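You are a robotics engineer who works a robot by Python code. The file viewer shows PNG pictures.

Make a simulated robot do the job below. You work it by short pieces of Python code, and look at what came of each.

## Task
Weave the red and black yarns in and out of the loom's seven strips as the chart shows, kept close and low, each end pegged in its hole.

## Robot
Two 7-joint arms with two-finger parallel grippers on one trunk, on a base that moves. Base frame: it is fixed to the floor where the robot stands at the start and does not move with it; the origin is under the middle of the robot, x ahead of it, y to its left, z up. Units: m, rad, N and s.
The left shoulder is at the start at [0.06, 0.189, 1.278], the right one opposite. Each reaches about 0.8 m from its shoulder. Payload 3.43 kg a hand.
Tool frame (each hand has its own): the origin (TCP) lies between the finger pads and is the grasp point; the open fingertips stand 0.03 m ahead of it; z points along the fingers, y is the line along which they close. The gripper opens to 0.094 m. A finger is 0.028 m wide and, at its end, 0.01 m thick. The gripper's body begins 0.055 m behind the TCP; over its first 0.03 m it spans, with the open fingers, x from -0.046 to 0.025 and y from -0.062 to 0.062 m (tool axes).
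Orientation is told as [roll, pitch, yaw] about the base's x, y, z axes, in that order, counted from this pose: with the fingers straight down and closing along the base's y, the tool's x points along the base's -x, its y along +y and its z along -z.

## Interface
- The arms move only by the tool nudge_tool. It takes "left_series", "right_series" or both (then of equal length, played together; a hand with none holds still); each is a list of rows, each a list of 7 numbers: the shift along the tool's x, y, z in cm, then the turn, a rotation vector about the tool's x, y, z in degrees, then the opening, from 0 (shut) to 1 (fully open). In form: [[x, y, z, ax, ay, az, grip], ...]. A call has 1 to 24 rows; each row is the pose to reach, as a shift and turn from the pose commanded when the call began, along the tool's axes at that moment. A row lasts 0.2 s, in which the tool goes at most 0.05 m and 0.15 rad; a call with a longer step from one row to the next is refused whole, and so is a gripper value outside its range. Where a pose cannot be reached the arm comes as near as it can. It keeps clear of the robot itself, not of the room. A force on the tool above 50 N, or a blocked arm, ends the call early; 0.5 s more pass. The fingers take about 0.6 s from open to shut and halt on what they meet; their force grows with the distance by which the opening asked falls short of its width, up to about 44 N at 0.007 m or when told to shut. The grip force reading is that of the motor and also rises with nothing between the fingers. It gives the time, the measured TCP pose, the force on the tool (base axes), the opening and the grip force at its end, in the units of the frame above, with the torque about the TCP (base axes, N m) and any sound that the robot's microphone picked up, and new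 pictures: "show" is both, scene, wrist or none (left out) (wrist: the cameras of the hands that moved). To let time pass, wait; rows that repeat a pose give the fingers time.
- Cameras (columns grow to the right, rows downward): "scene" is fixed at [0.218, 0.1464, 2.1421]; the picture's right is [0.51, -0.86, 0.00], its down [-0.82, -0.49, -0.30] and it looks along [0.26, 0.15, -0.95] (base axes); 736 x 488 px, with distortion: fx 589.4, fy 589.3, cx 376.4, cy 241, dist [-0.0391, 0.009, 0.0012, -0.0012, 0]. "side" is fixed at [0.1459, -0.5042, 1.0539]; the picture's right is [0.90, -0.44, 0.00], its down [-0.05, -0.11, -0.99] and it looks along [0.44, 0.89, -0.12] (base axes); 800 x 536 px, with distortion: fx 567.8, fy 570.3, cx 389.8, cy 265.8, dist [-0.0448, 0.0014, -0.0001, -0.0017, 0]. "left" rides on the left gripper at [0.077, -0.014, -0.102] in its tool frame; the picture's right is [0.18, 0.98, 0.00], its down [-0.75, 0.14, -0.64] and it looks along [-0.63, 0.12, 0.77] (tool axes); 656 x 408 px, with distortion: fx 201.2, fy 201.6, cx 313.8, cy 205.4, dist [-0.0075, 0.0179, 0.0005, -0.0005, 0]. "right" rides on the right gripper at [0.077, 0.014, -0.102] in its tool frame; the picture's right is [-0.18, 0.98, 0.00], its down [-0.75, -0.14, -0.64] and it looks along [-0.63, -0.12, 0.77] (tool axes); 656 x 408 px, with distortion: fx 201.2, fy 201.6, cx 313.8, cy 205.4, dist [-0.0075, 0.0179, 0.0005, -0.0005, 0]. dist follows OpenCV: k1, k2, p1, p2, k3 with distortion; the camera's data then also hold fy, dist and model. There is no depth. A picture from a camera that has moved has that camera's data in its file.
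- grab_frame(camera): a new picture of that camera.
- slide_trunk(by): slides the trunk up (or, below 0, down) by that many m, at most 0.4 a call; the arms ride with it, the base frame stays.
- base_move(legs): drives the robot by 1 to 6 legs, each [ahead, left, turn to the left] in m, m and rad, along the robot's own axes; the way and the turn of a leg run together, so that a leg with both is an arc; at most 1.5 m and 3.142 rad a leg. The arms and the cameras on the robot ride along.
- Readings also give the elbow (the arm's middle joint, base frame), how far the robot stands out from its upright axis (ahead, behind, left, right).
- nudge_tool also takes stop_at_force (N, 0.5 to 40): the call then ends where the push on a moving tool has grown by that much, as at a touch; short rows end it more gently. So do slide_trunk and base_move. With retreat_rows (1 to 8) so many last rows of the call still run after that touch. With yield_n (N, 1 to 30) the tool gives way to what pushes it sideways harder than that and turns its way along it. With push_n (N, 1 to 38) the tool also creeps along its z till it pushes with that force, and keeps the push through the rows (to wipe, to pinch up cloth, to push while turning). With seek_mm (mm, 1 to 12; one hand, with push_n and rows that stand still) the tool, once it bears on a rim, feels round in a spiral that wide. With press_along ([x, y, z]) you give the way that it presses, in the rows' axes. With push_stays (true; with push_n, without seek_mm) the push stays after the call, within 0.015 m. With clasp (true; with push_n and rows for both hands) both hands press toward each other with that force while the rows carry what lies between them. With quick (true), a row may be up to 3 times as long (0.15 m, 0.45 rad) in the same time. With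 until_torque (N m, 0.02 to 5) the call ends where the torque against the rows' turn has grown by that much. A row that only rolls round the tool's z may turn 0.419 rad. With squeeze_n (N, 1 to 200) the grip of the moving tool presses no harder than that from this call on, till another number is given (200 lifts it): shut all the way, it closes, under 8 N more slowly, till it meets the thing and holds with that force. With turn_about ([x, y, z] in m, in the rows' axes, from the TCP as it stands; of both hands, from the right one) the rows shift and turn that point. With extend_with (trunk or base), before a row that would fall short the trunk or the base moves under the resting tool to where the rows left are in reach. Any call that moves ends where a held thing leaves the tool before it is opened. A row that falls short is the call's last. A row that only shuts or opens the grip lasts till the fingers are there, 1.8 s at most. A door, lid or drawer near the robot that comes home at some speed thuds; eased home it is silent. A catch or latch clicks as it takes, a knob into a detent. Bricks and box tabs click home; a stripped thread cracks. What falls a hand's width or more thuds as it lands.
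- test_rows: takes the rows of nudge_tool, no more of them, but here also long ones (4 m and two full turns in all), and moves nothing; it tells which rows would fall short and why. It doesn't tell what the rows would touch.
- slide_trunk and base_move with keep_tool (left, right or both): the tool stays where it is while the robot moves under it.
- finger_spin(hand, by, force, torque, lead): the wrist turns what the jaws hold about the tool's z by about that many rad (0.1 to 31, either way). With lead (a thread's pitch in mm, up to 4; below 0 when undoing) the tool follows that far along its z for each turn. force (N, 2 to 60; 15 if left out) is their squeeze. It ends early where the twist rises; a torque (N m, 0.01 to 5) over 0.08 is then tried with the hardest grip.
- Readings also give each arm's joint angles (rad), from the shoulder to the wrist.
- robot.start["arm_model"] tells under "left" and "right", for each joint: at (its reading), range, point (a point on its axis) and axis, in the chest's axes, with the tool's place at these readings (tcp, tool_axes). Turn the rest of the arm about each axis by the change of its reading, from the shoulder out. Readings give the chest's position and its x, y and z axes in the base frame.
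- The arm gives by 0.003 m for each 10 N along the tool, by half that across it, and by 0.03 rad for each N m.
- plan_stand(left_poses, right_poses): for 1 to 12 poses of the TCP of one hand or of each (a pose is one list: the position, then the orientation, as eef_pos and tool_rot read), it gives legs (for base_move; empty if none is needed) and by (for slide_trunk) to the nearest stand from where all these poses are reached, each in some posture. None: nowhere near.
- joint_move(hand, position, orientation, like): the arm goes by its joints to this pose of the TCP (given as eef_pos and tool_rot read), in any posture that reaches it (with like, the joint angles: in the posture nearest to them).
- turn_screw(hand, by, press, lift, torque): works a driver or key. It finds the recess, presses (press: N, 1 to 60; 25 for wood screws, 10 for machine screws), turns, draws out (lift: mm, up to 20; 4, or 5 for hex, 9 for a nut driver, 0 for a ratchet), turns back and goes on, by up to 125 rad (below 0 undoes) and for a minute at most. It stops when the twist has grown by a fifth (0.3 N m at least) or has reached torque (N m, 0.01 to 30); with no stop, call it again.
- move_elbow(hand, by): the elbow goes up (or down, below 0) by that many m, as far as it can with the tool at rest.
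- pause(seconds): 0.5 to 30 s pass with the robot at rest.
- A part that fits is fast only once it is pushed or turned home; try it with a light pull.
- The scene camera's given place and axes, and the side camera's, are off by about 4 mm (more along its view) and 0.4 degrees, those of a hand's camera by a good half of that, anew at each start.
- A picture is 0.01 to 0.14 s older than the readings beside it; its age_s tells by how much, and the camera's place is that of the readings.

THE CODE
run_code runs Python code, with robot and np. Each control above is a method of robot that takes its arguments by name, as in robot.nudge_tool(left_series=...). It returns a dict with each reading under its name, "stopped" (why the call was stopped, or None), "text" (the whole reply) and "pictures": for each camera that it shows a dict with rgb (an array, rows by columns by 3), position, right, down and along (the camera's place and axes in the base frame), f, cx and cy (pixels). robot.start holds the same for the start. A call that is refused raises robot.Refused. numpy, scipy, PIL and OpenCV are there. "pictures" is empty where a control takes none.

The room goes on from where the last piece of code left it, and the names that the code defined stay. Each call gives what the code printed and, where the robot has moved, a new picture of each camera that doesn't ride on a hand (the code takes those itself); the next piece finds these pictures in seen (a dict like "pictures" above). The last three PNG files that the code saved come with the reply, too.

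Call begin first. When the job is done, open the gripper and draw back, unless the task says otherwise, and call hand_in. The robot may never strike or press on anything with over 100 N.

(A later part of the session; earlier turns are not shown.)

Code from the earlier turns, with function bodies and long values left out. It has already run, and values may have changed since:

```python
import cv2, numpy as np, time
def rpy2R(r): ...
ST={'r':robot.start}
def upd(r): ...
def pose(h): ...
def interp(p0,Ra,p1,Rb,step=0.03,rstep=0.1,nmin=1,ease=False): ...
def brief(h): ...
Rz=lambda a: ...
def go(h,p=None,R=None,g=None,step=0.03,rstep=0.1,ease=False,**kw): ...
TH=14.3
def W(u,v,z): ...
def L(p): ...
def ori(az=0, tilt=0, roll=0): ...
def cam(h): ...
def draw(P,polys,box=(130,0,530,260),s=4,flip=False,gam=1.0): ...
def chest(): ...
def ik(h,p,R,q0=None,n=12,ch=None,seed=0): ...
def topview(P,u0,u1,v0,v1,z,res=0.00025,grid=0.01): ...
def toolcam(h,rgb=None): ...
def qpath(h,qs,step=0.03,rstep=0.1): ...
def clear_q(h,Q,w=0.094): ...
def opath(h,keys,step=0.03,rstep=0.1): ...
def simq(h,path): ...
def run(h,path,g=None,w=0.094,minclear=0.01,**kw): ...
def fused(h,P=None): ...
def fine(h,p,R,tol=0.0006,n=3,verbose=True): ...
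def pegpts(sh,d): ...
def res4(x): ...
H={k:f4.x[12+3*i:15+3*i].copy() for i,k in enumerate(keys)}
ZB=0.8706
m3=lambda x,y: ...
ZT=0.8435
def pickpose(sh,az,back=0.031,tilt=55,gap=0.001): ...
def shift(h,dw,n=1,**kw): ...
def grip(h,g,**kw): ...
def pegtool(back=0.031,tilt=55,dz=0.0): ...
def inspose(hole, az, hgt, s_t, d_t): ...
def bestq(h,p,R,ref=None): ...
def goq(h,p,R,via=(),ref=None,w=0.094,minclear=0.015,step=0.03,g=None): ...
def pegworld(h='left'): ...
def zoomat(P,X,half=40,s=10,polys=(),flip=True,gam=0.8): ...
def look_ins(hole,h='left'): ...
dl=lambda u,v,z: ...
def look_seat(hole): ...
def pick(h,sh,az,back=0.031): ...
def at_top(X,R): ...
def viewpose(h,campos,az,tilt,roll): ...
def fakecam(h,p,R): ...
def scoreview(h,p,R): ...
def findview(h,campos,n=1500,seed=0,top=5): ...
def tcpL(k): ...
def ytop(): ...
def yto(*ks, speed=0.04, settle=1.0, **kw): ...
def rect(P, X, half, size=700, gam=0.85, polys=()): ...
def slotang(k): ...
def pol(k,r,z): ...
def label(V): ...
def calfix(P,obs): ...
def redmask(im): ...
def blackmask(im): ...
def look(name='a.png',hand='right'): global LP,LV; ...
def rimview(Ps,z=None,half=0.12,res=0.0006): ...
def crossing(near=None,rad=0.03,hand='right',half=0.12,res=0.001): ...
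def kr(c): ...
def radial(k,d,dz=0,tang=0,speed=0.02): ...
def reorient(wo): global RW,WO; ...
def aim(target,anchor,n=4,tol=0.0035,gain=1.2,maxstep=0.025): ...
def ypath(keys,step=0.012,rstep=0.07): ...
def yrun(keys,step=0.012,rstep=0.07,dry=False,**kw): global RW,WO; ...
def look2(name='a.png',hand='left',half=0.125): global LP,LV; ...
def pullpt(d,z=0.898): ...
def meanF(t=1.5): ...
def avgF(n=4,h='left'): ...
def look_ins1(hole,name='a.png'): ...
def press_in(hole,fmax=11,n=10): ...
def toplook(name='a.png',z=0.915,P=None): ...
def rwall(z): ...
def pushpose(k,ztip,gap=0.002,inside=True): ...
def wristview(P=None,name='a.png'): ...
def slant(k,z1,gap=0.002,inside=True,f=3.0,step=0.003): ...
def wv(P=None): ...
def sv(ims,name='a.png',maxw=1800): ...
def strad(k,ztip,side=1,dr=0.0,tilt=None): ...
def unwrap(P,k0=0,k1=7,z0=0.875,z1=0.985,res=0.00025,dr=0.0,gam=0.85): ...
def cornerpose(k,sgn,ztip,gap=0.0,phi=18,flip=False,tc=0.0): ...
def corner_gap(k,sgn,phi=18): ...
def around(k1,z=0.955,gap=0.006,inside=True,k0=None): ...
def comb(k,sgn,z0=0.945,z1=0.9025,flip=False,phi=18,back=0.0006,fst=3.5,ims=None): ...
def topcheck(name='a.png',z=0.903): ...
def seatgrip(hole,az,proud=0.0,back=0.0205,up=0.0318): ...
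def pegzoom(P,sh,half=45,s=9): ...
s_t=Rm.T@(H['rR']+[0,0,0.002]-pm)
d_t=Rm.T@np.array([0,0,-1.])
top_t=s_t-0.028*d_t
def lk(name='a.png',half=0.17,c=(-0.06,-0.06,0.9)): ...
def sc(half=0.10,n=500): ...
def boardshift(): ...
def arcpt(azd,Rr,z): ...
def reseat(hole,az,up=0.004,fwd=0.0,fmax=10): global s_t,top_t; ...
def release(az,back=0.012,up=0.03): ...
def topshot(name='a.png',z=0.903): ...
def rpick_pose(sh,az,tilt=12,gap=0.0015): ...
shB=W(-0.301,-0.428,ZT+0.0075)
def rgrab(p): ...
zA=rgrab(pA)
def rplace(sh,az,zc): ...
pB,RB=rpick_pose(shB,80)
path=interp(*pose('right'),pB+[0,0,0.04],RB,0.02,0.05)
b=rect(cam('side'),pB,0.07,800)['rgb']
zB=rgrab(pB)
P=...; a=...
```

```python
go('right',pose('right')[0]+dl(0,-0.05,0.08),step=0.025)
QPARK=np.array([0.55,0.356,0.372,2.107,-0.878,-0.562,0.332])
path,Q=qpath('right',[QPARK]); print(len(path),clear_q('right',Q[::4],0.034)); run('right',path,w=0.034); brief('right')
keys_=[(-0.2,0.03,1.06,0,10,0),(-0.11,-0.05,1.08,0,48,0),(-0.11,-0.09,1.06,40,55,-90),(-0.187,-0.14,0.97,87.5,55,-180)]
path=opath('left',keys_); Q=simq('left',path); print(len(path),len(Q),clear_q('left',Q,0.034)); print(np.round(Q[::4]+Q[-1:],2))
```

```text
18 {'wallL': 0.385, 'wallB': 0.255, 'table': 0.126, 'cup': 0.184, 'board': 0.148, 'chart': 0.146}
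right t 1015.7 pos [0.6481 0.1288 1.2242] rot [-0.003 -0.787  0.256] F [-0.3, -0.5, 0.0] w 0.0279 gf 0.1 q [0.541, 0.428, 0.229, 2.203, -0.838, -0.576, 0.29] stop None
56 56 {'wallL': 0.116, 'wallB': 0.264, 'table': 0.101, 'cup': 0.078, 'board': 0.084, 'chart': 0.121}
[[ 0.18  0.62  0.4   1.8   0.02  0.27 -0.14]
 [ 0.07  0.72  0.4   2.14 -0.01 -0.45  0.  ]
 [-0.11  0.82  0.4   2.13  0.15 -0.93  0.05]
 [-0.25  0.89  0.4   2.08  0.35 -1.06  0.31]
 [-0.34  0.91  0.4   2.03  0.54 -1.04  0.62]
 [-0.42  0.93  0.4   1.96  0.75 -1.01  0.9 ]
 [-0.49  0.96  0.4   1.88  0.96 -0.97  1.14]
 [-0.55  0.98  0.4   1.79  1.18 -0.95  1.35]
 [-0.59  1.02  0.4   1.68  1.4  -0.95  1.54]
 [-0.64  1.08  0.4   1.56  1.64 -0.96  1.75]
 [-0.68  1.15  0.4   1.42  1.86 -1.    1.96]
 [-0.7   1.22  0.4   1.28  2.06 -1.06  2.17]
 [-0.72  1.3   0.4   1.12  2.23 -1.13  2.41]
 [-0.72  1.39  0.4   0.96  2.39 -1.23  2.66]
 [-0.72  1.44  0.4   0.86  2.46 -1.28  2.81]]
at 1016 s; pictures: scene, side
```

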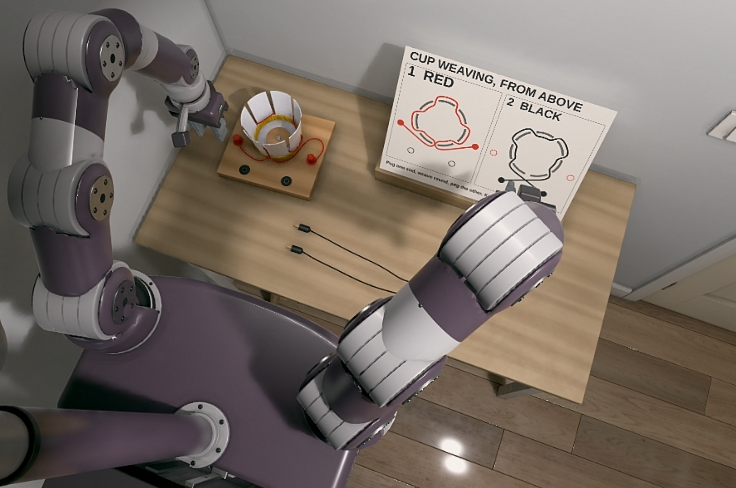

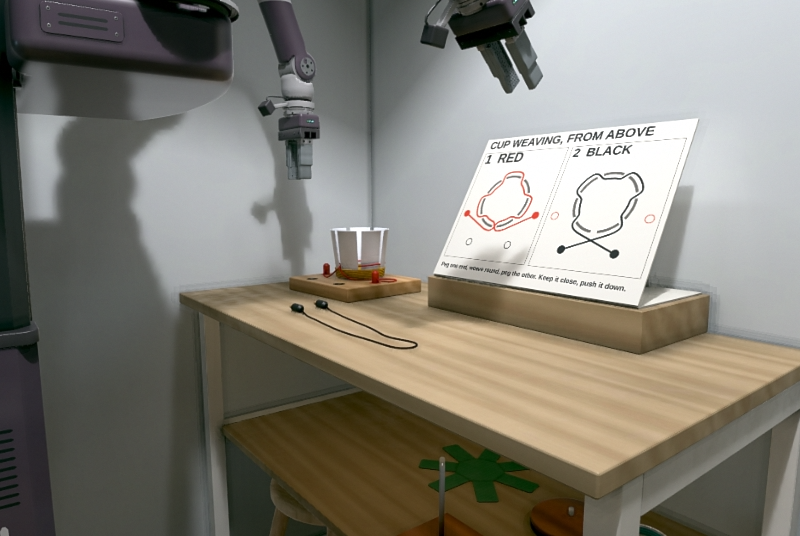

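```python
print(chest()[0])
shA=W(-0.1885,-0.110,ZT+0.0075); shB=W(-0.242,-0.110,ZT+0.0075)
for sh in (shA,shB):
    pg,Rg,_=pickpose(sh,87.5,0.034); print(np.round(L(pg),4),[np.round(s,2) for s in ik('left',pg,Rg,q0=Q[-1])])
run('left',path,w=0.034); go('left',W(-0.189,-0.144,0.925),ori(87.5,55,-180),step=0.012); upd(robot.pause(seconds=0.5)); brief('left'); print(chest()[0])
P=cam('left'); a=topview(P,-0.26,-0.15,-0.18,-0.07,ZT+0.0075,0.000125); sv((255*(a/255.)**0.7).astype(np.uint8))
```

```text
[0.1331 0.3718 1.3719]
[-0.19   -0.144   0.8712] [array([-0.73,  2.13,  0.08,  0.2 ,  2.5 , -1.52,  2.63])]
[-0.2435 -0.144   0.8712] [array([-0.83,  1.79,  0.4 ,  0.49,  2.55, -1.32,  2.84])]
left t 1030.3 pos [0.5052 0.4953 0.925 ] rot [ 0.005  0.964 -1.358] F [0.2, -0.3, -0.7] w 0.0333 gf 0.1 q [-0.738, 1.59, 0.654, 0.262, 2.499, -1.449, 2.698] stop None
[0.135  0.3712 1.3684]
at 1030 s; pictures: scene, side, a.png
```

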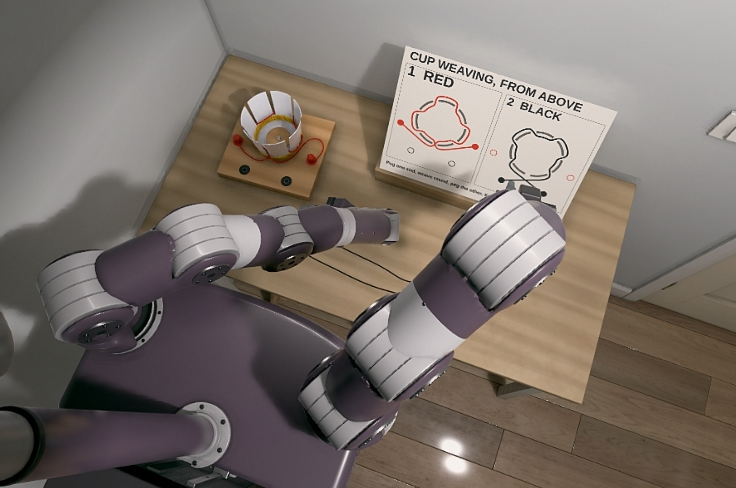

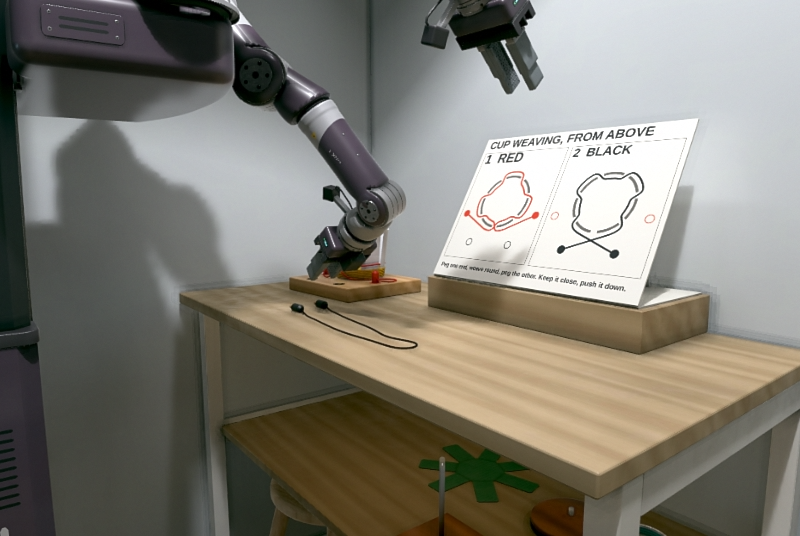

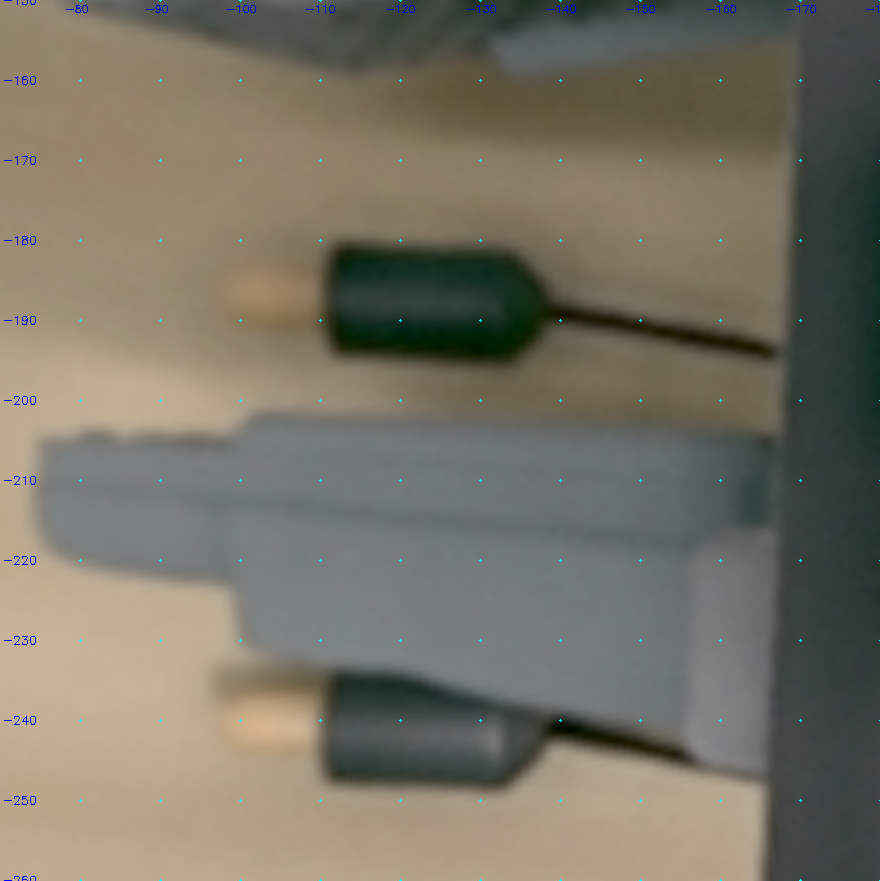

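```python
upd(robot.slide_trunk(by=-0.03)); brief('left'); print(chest()[0])
shA=W(-0.1873,-0.1108,ZT+0.0075)
pick('left',shA,87.5,back=0.034)
```

```text
left t 1031.4 pos [0.5064 0.4947 0.8956] rot [ 0.008  0.965 -1.357] F [0.2, -0.4, -0.2] w 0.0333 gf 0.0 q [-0.74, 1.588, 0.632, 0.297, 2.499, -1.438, 2.707] stop None
[0.1346 0.37   1.3395]
  err mm [-0.5 -1.  -3. ] deg [-0.37 -0.21 -0.17]
  err mm [ 1.3 -0.  -0.7] deg [-0.21  0.15 -0.16]
  err mm [ 0.4  0.3 -0.6] deg [ 0.46  0.04 -0.07]
  err mm [-0.  -0.   0.9] deg [-0.12 -0.07  0.15]
stopped in row 14 (left hand): the force on the tool changed by as much as was asked; the commanded pose now lies on the row's line, as far along as the tool got [ 0.0017 -0.0014 -0.0033]
left t 1041.6 pos [0.5081 0.4965 0.8681] rot [ 0.005  0.959 -1.359] F [-0.2, -0.4, 0.2] w 0.0145 gf 44.7 q [-0.731, 1.752, 0.461, 0.29, 2.498, -1.44, 2.693] stop None
left t 1043.6 pos [0.5085 0.4959 0.9006] rot [ 0.004  0.958 -1.362] F [0.5, -0.2, 0.2] w 0.0145 gf 44.1 q [-0.733, 1.543, 0.627, 0.375, 2.494, -1.408, 2.717] stop None
at 1044 s; pictures: scene, side, a.png
```

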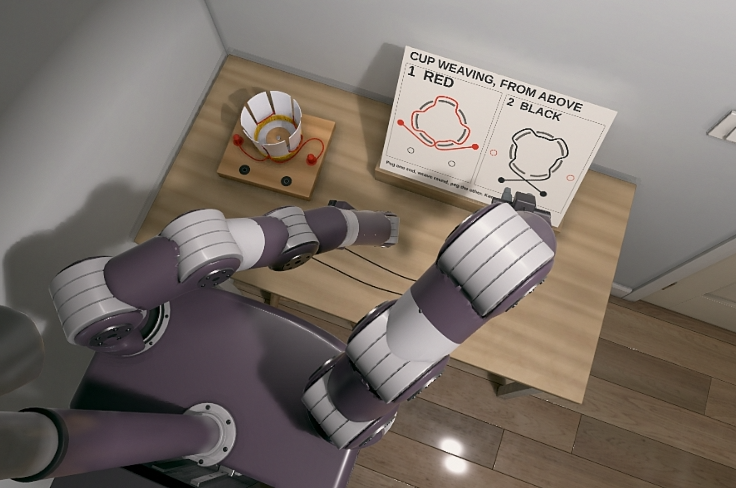

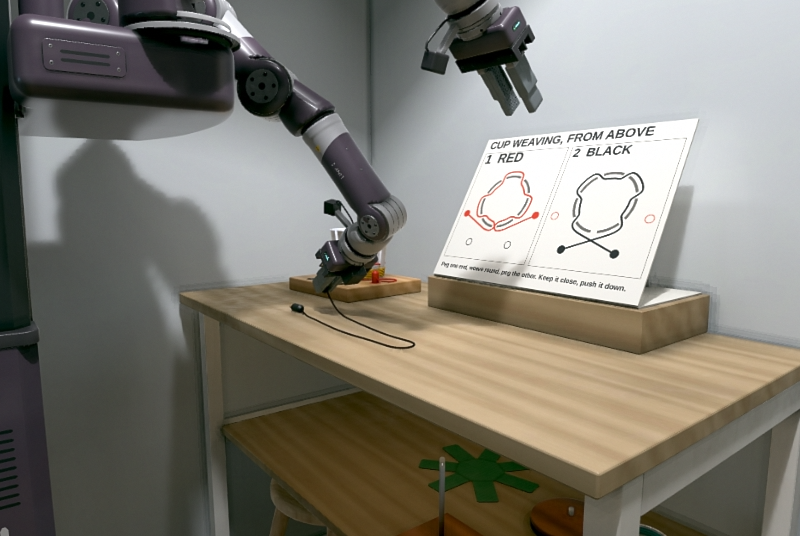

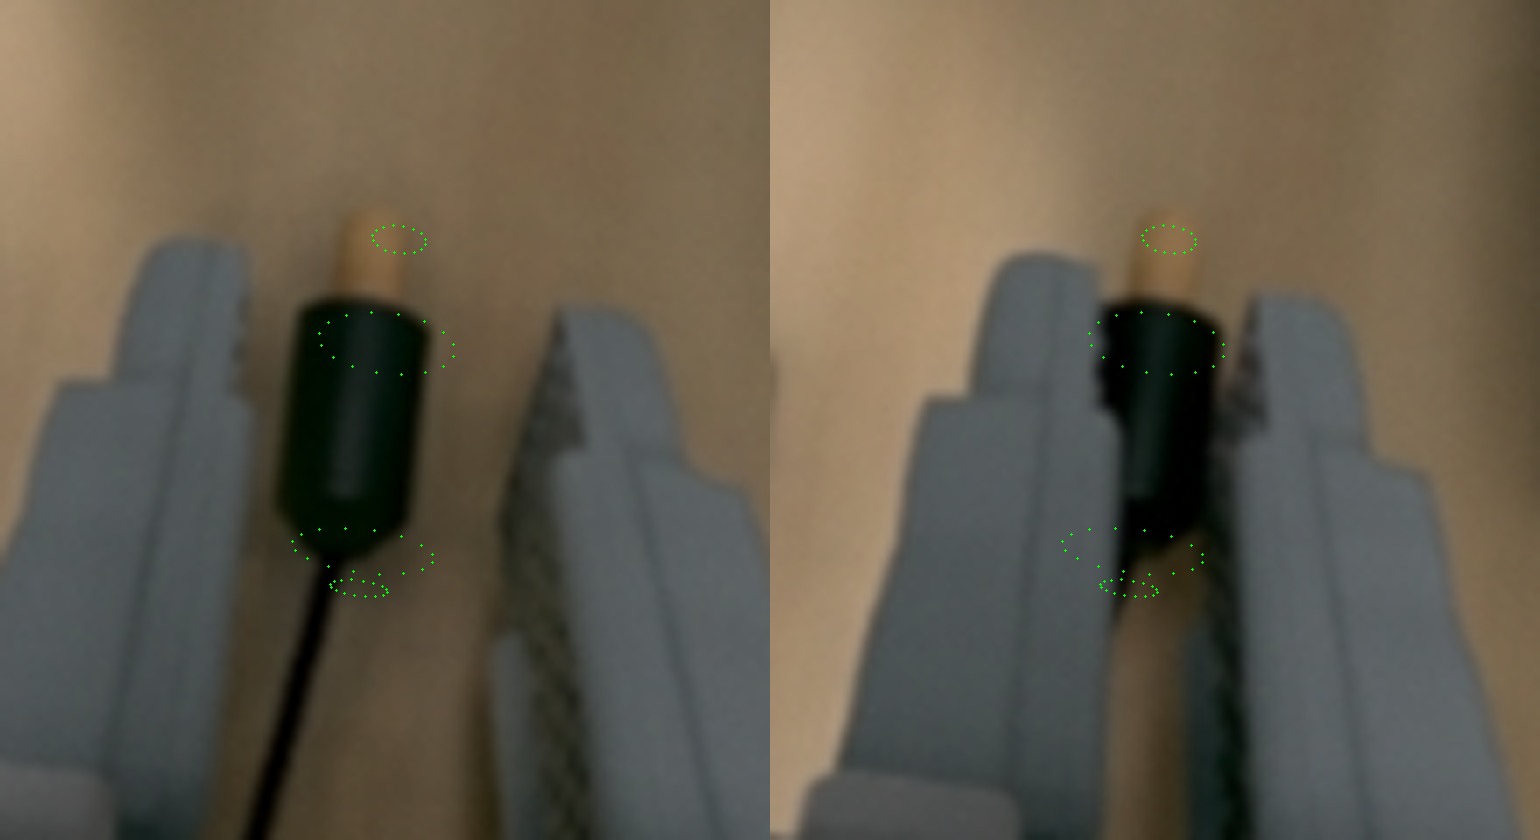

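```python
def inhand(sh,p,rpy,az):
    global s_t,d_t,top_t
    R=rpy2R(rpy); s_t=R.T@(sh-np.array(p)); s_t[1]=-0.0006; d_t=R.T@(Rz(TH+az)@[1.,0,0]); d_t[1]=0; d_t/=np.linalg.norm(d_t); top_t=s_t-0.028*d_t; print(s_t,d_t,top_t)
inhand(shA,[0.5081,0.4965,0.8681],[0.005,0.959,-1.359],87.5)
P=cam('left'); sv(draw(toolcam('left',P['rgb']),[(pegpts(s_t,d_t),(0,255,0))],(260,120,370,240),7,gam=0.7))
AZ=-30
pi,Ri,tl=inspose(H['bL'],AZ,0.02,s_t,d_t); pl=L(pi)
keys_=[(-0.187,-0.14,0.97,87.5,55,-180),(-0.15,-0.09,1.04,40,52,-90),(-0.16,-0.02,1.04,0,42,0),(-0.14,0.05,0.99,-25,36,0),(*pl,AZ,tl,0)]
path=opath('left',keys_); Q=simq('left',path); print(len(path),len(Q),clear_q('left',Q,0.015)); print(np.round(Q[::4]+Q[-1:],2))
```

```text
[ 0.0055 -0.0006  0.0376] [0.5743 0.     0.8186] [-0.0106 -0.0006  0.0147]
54 54 {'wallL': 0.043, 'wallB': 0.282, 'table': 0.061, 'cup': 0.043, 'board': 0.038, 'chart': 0.101}
[[-0.73  1.45  0.4   0.84  2.47 -1.29  2.81]
 [-0.73  1.24  0.4   1.15  2.36 -1.18  2.63]
 [-0.73  1.17  0.4   1.31  2.21 -1.08  2.4 ]
 [-0.73  1.1   0.4   1.47  2.03 -1.    2.18]
 [-0.71  1.03  0.4   1.61  1.82 -0.94  1.98]
 [-0.68  0.97  0.4   1.75  1.59 -0.91  1.8 ]
 [-0.64  0.92  0.4   1.88  1.35 -0.91  1.61]
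 [-0.58  0.9   0.4   1.99  1.1  -0.93  1.44]
 [-0.5   0.89  0.4   2.08  0.86 -0.98  1.22]
 [-0.4   0.88  0.4   2.16  0.63 -1.04  0.96]
 [-0.28  0.87  0.4   2.21  0.42 -1.09  0.63]
 [-0.15  0.86  0.4   2.25  0.21 -1.11  0.27]
 [ 0.15  0.9   0.4   2.18 -0.18 -1.03 -0.09]
 [ 0.42  1.06  0.4   1.8  -0.73 -0.71 -0.14]
 [ 0.42  1.13  0.4   1.69 -0.81 -0.66 -0.09]]
at 1044 s; pictures: a.png
```

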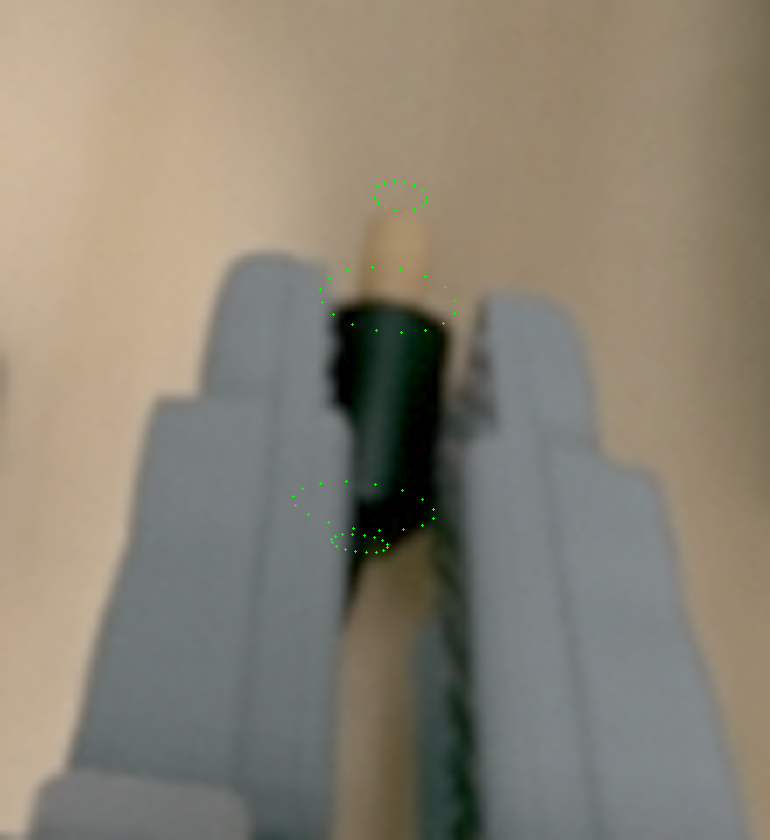

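```python
def sett(along,off,tilt=34.8):
    global s_t,d_t,top_t
    t=np.radians(tilt); d_t=np.array([np.sin(t),0,np.cos(t)]); s_t=along*d_t+off*np.array([-np.cos(t),0,np.sin(t)]); s_t[1]=-0.0006; top_t=s_t-0.028*d_t; print(s_t)
sett(0.0324,0.0194)
a=draw(toolcam('left',P['rgb']),[(pegpts(s_t,d_t),(0,255,0))],(260,120,370,240),7,gam=0.7); sv(a,'b.png')
pi,Ri,tl=inspose(H['bL'],AZ,0.015,s_t,d_t); keys_[-1]=(*L(pi),AZ,tl,0)
path=opath('left',keys_,step=0.02,rstep=0.08); run('left',path,w=0.015); brief('left')
fine('left',inspose(H['bL'],AZ,0.006,s_t,d_t)[0],Ri,tol=0.0008,n=3); PL=look_ins1(H['bL'])
```

```text
[ 0.0026 -0.0006  0.0377]
left t 1060.1 pos [0.5291 0.7159 0.93  ] rot [ 0.002 -0.609 -0.274] F [-0.6, 0.3, -1.0] w 0.0145 gf 43.8 q [0.422, 0.857, 0.942, 1.299, -0.925, -0.585, 0.056] stop None
  err mm [ 0.3  0.4 -8.1] deg [ 0.08  0.12 -0.06]
  err mm [-0.  -0.4 -1.9] deg [ 0.09  0.11 -0.05]
  err mm [ 1.1  0.5 -0.5] deg [-0.24 -0.33  0.1 ]
  err mm [-1.2 -0.4  0. ] deg [ 0.03 -0.03 -0.05]
tip-hole [1.2122 0.4618 5.9872] hole px [315.9823 143.6969] (274, 121)
at 1064 s; pictures: scene, side, b.png, a.png
```

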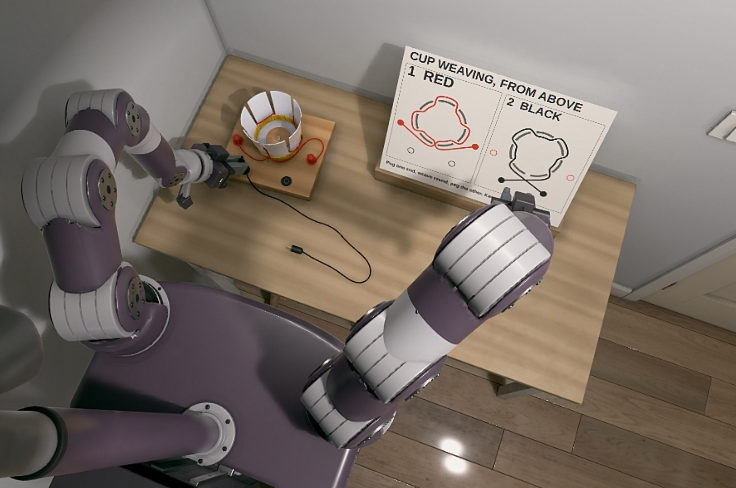

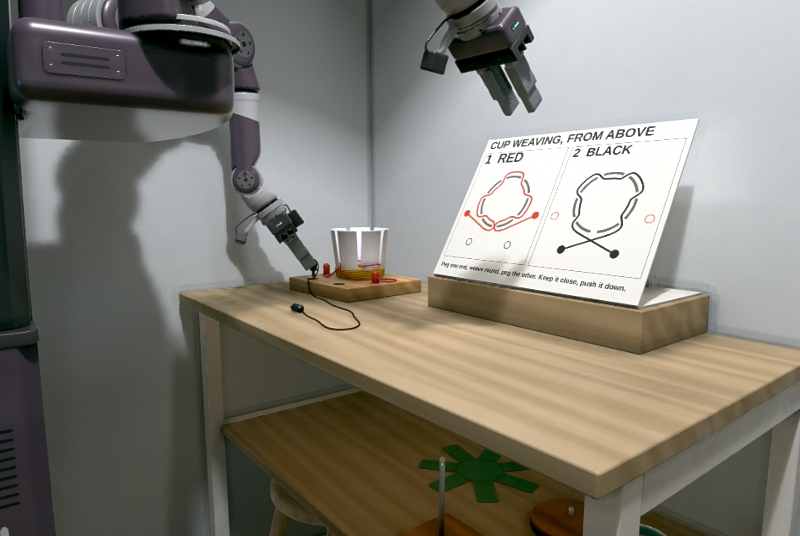

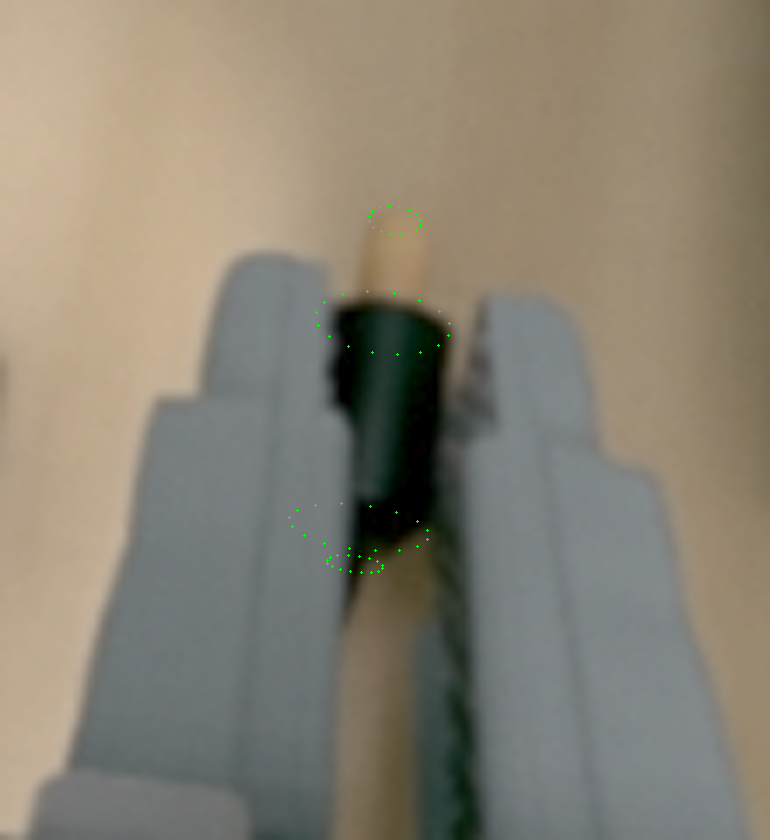

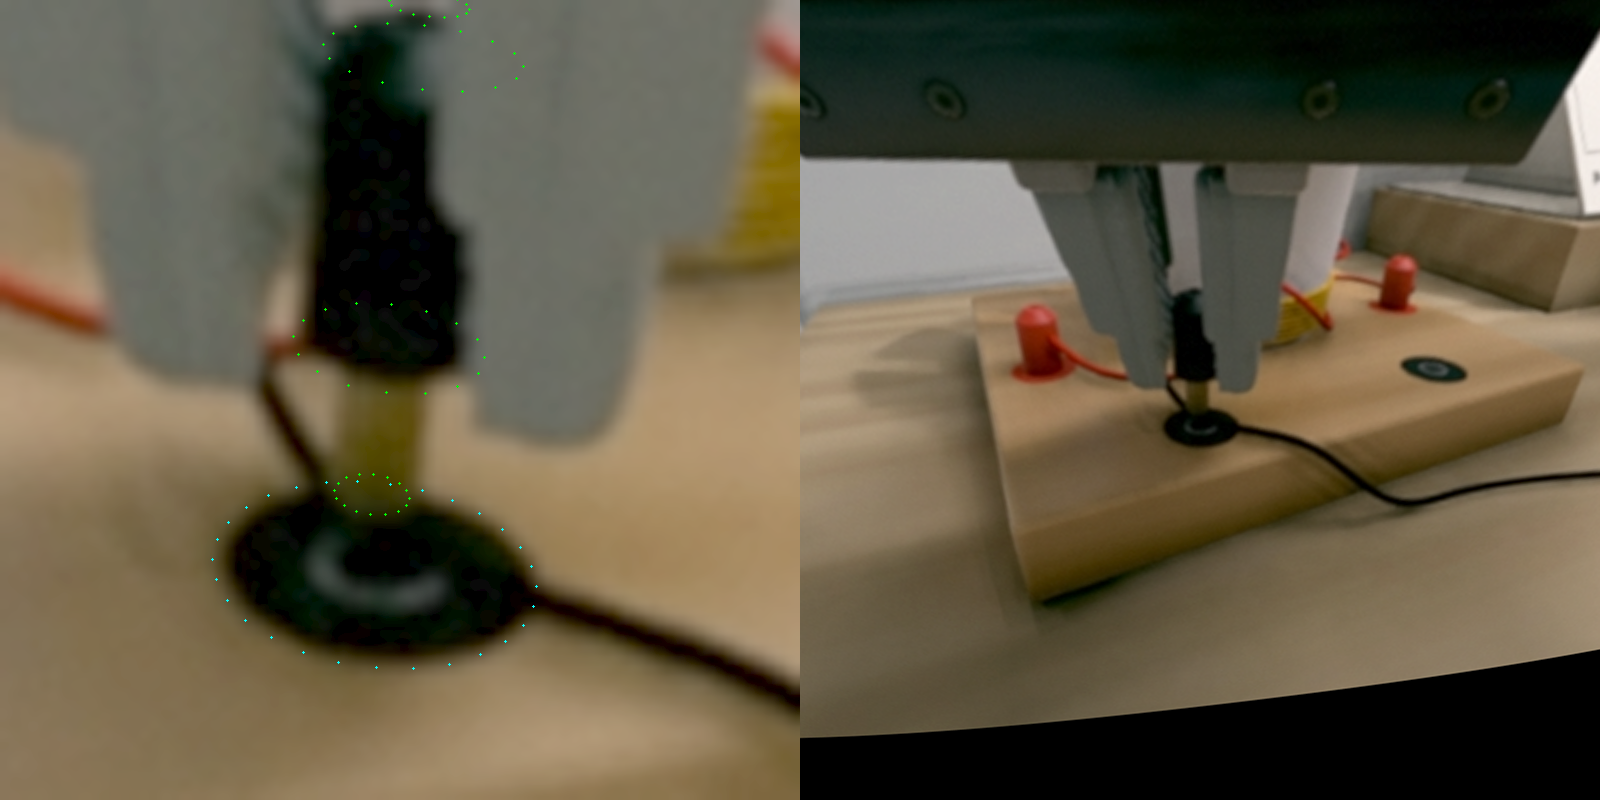

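```python
WO=(AZ,tl,0); RW=ori(*WO); t=ytop(); print(t)
yto((t[0]+0.004,t[1],t[2]+0.006),(t[0]+0.024,t[1]-0.004,t[2]+0.006),speed=0.02,settle=0.5,stop_at_force=3)
yto((t[0]+0.022,t[1]-0.006,t[2]),(t[0],t[1],t[2]),speed=0.02,settle=0.5,stop_at_force=3)
PL=look_ins1(H['bL'])
```

```text
[-0.0949  0.0529  0.9173]
top [-0.07   0.05   0.924] F [0.8, 0.3, -0.8] q [ 0.39  0.92  0.86  1.26 -0.97 -0.55  0.15]
top [-0.094  0.051  0.917] F [0.3, 0.7, 0.4] q [ 0.42  0.9   0.93  1.27 -0.92 -0.58  0.06]
tip-hole [ 1.8912 -1.9874  5.139 ] hole px [319.3797 144.1908] (277, 121)
at 1069 s; pictures: scene, side, a.png
```

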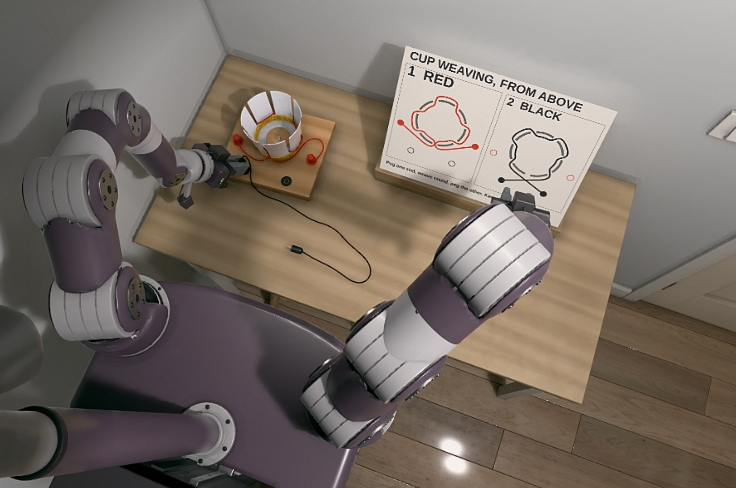

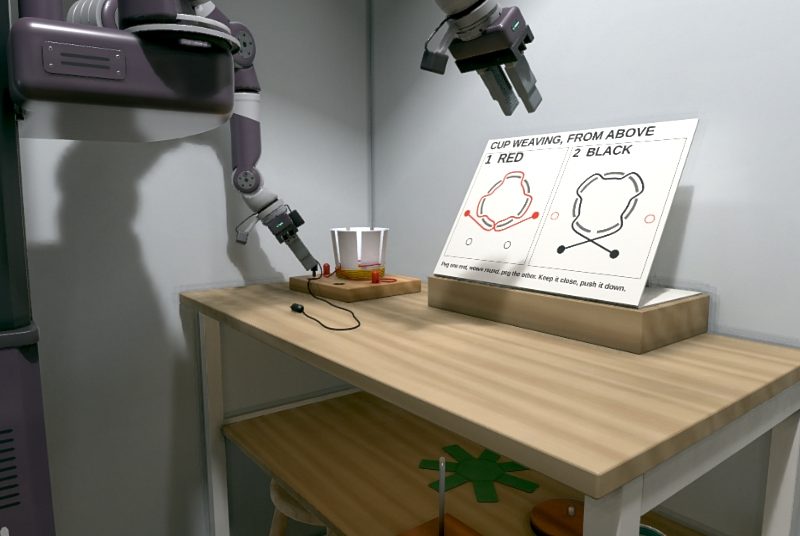

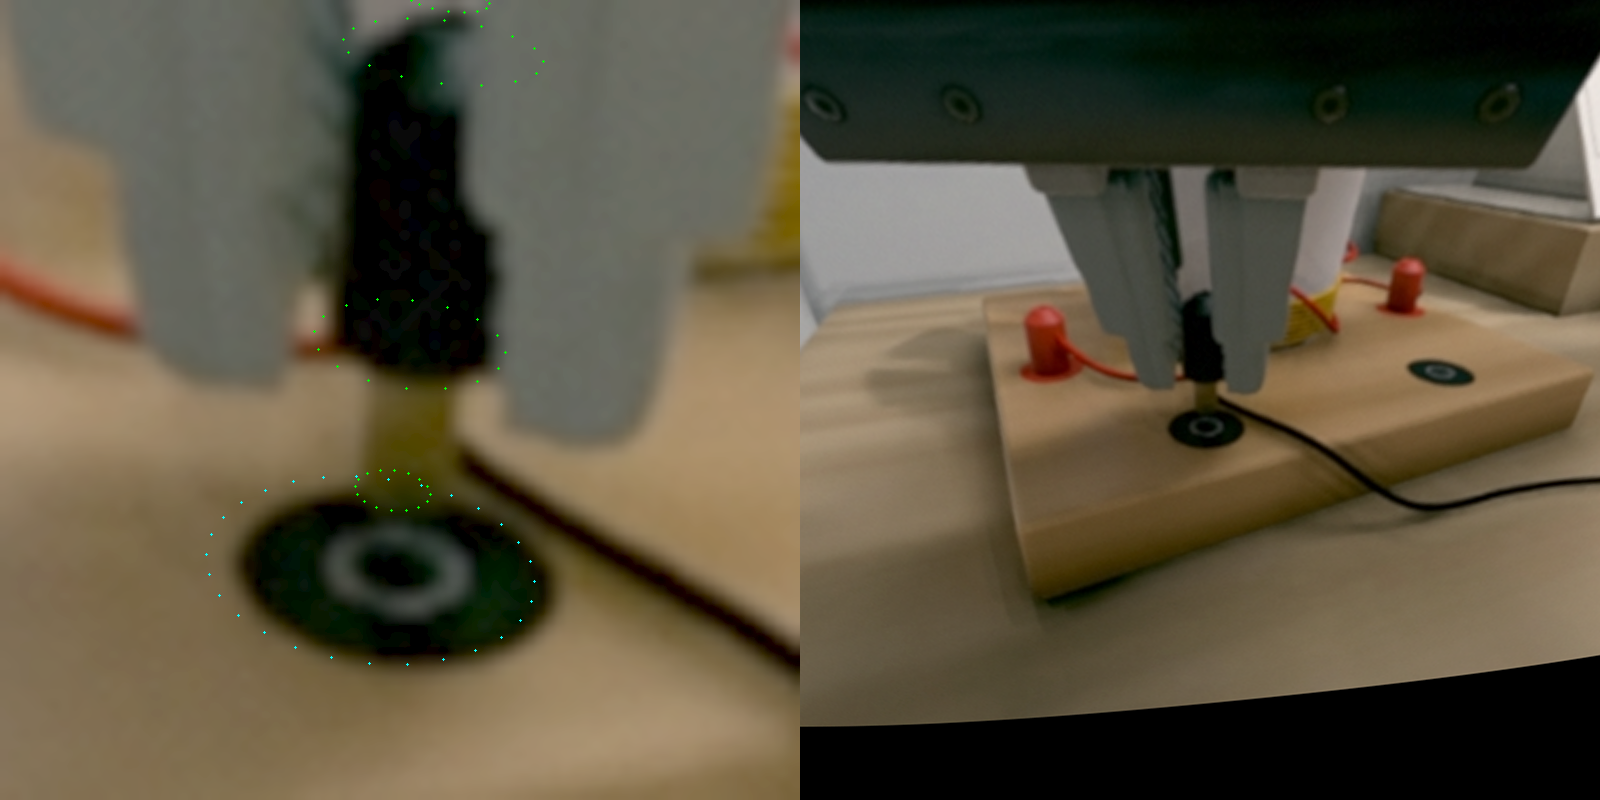

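```python
fine('left',inspose(H['bL'],AZ,0.003,s_t,d_t)[0],Ri,tol=0.0007,n=3); PL=look_ins1(H['bL'],'b.png')
okk=press_in(H['bL'],fmax=10); PL=look_ins1(H['bL']); print((fused('left')[0][2]-ZB)*1000)
```

```text
err mm [-1.9  1.9 -2.2] deg [-0.07  0.01 -0.07]
  err mm [-0.4 -0.7 -1.1] deg [-0.05 -0.04 -0.05]
  err mm [0.2 0.8 0.2] deg [-0.03 -0.05 -0.06]
  err mm [ 0.5 -0.1  0.1] deg [-0.32  0.29  0.15]
tip-hole [-0.491  -0.2329  3.046 ] hole px [315.4467 148.5295] (273, 125)
tip [-1.   0.5 -6.1] [-2.7 -0.4  0.2] True
tip [-1.2  0.9 -6. ] [-1.6 -1.9  2.4] [-0.1, 0.04, -0.04]
tip [-2.1 -0.1 -7.1] [-2.6 -2.6  5.4] [-0.17, -0.01, -0.07]
tip [ -1.3  -0.2 -10.1] [-0.8 -2.8  4.8] [-0.1, -0.06, -0.03]
tip [ -1.3   0.4 -10.9] [-2.8 -0.3  4.5] [-0.04, 0.03, -0.01]
tip [ -1.5  -0.7 -12.7] [-1.2 -1.5  6.8] [-0.06, -0.13, -0.07]
tip [ -1.5  -0.4 -13.1] [-1.9 -2.2 11.9] [-0.12, -0.22, -0.02]
tip-hole [ -1.4972  -0.3926 -13.0509] hole px [314.9506 166.9459] (273, 145)
32.00501978064641
at 1088 s; pictures: scene, side, b.png, a.png
```

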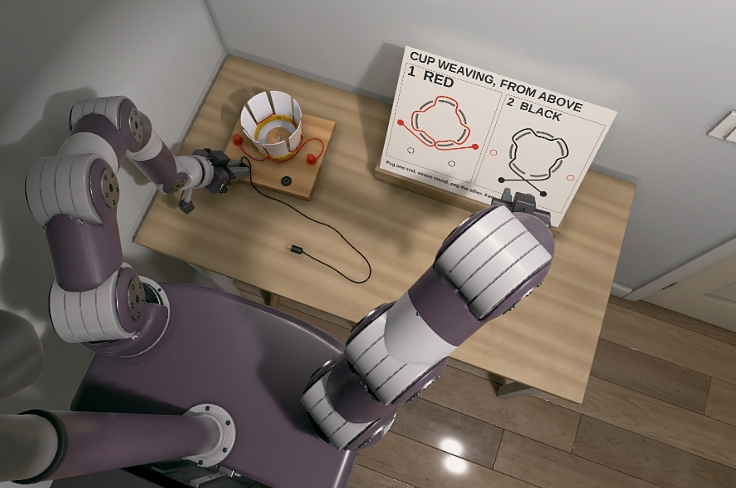

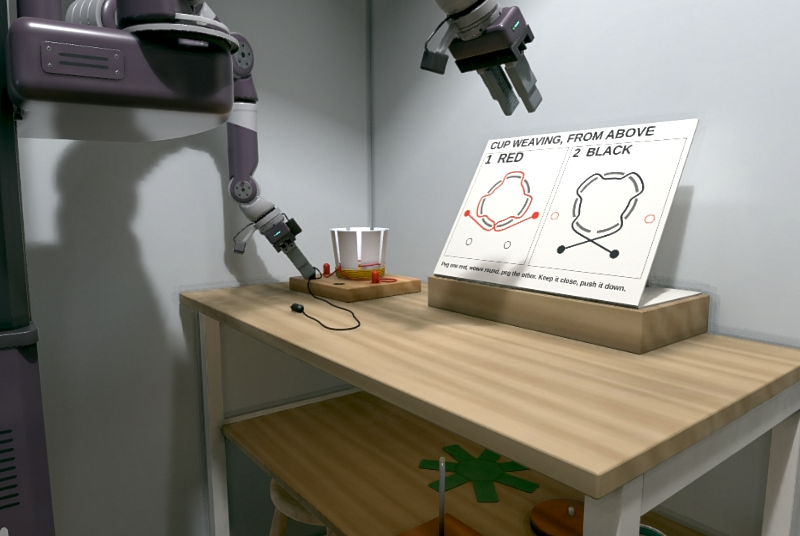

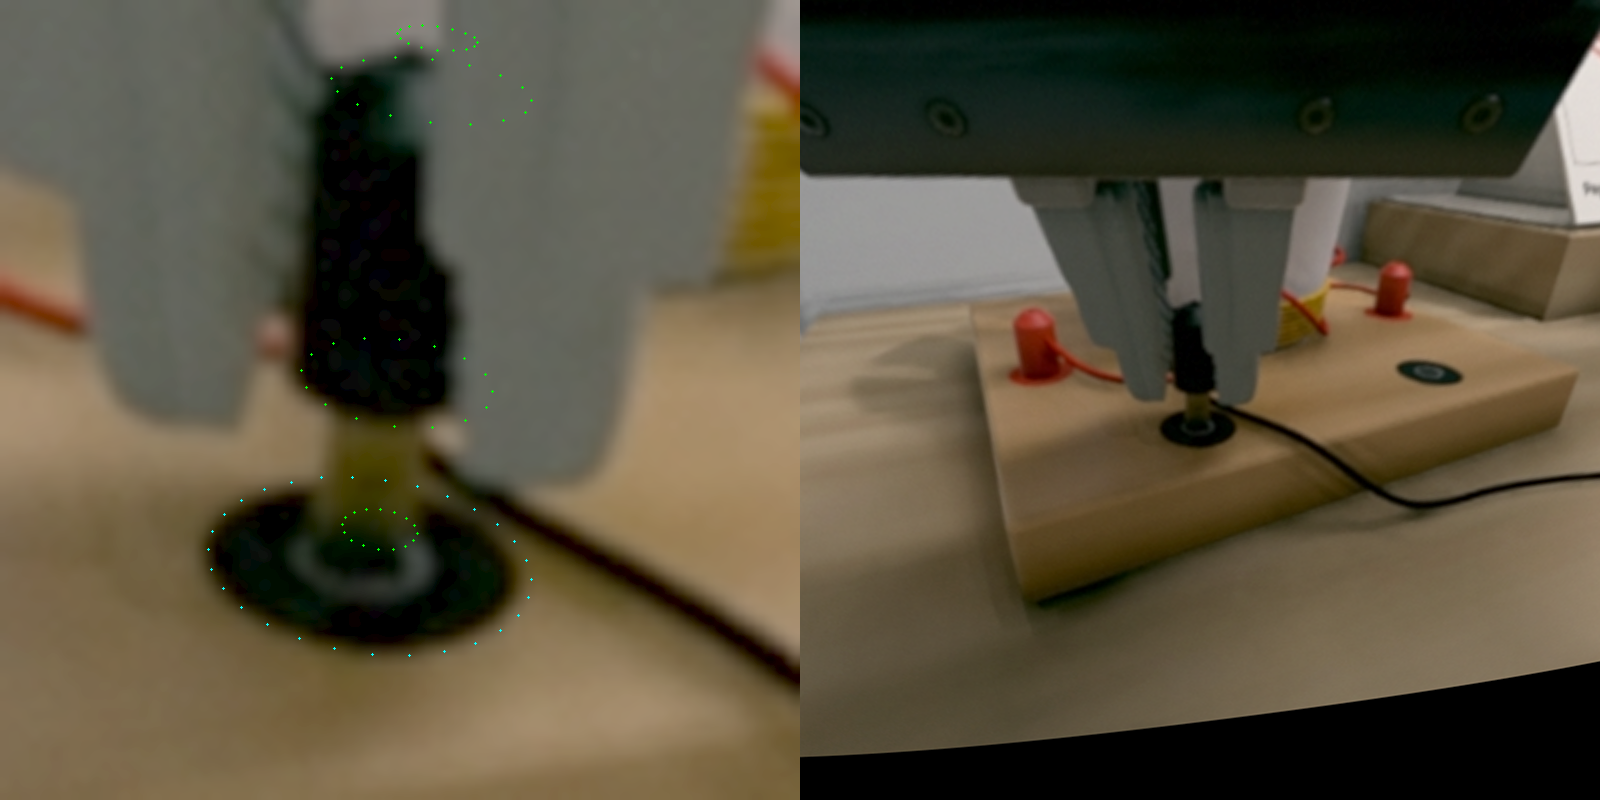

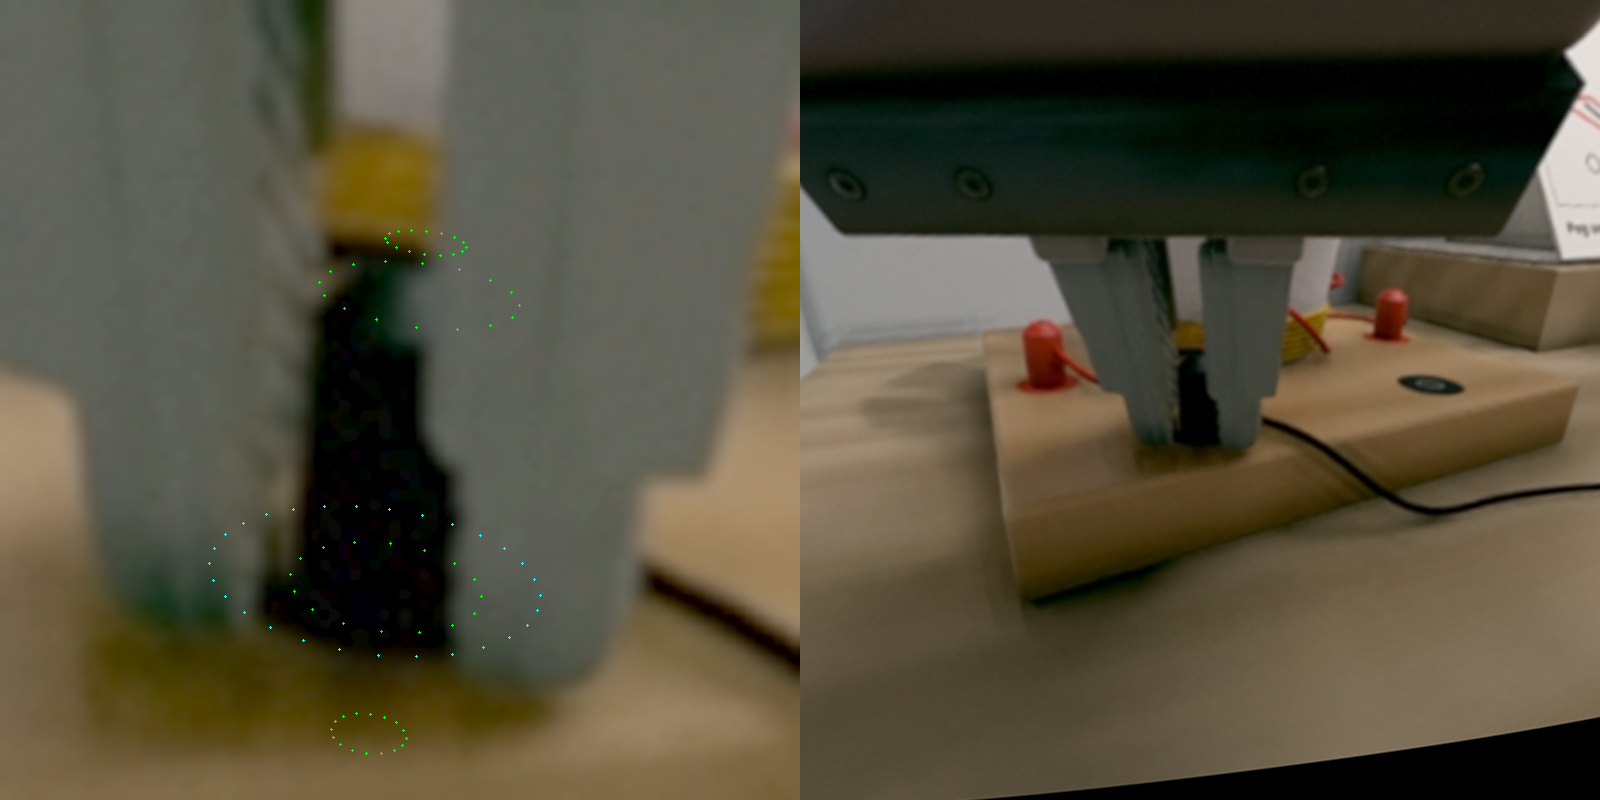

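```python
reseat(H['bL'],AZ,up=0.0035,fwd=0.001)
P0,P1=release(AZ)
sv([pegzoom(P0,H['bL']),pegzoom(P1,H['bL'])])
```

```text
tcp z over board 32.0
regrip [ 1.1 -0.5  3.5] s_t [ 0.0055 -0.0006  0.0398] w 0.0143 [-0.4  0.2  0. ]
tip [ -1.5  -0.8 -13.7] [-0.4  0.8  5.4] [-0.01, -0.07, 0.03] tcp 34.8
tip [ -1.1  -0.6 -13.3] [-2.4 -0.3 11.4] [-0.1, -0.15, -0.01] tcp 35.1
at 1103 s; pictures: scene, side, a.png
```

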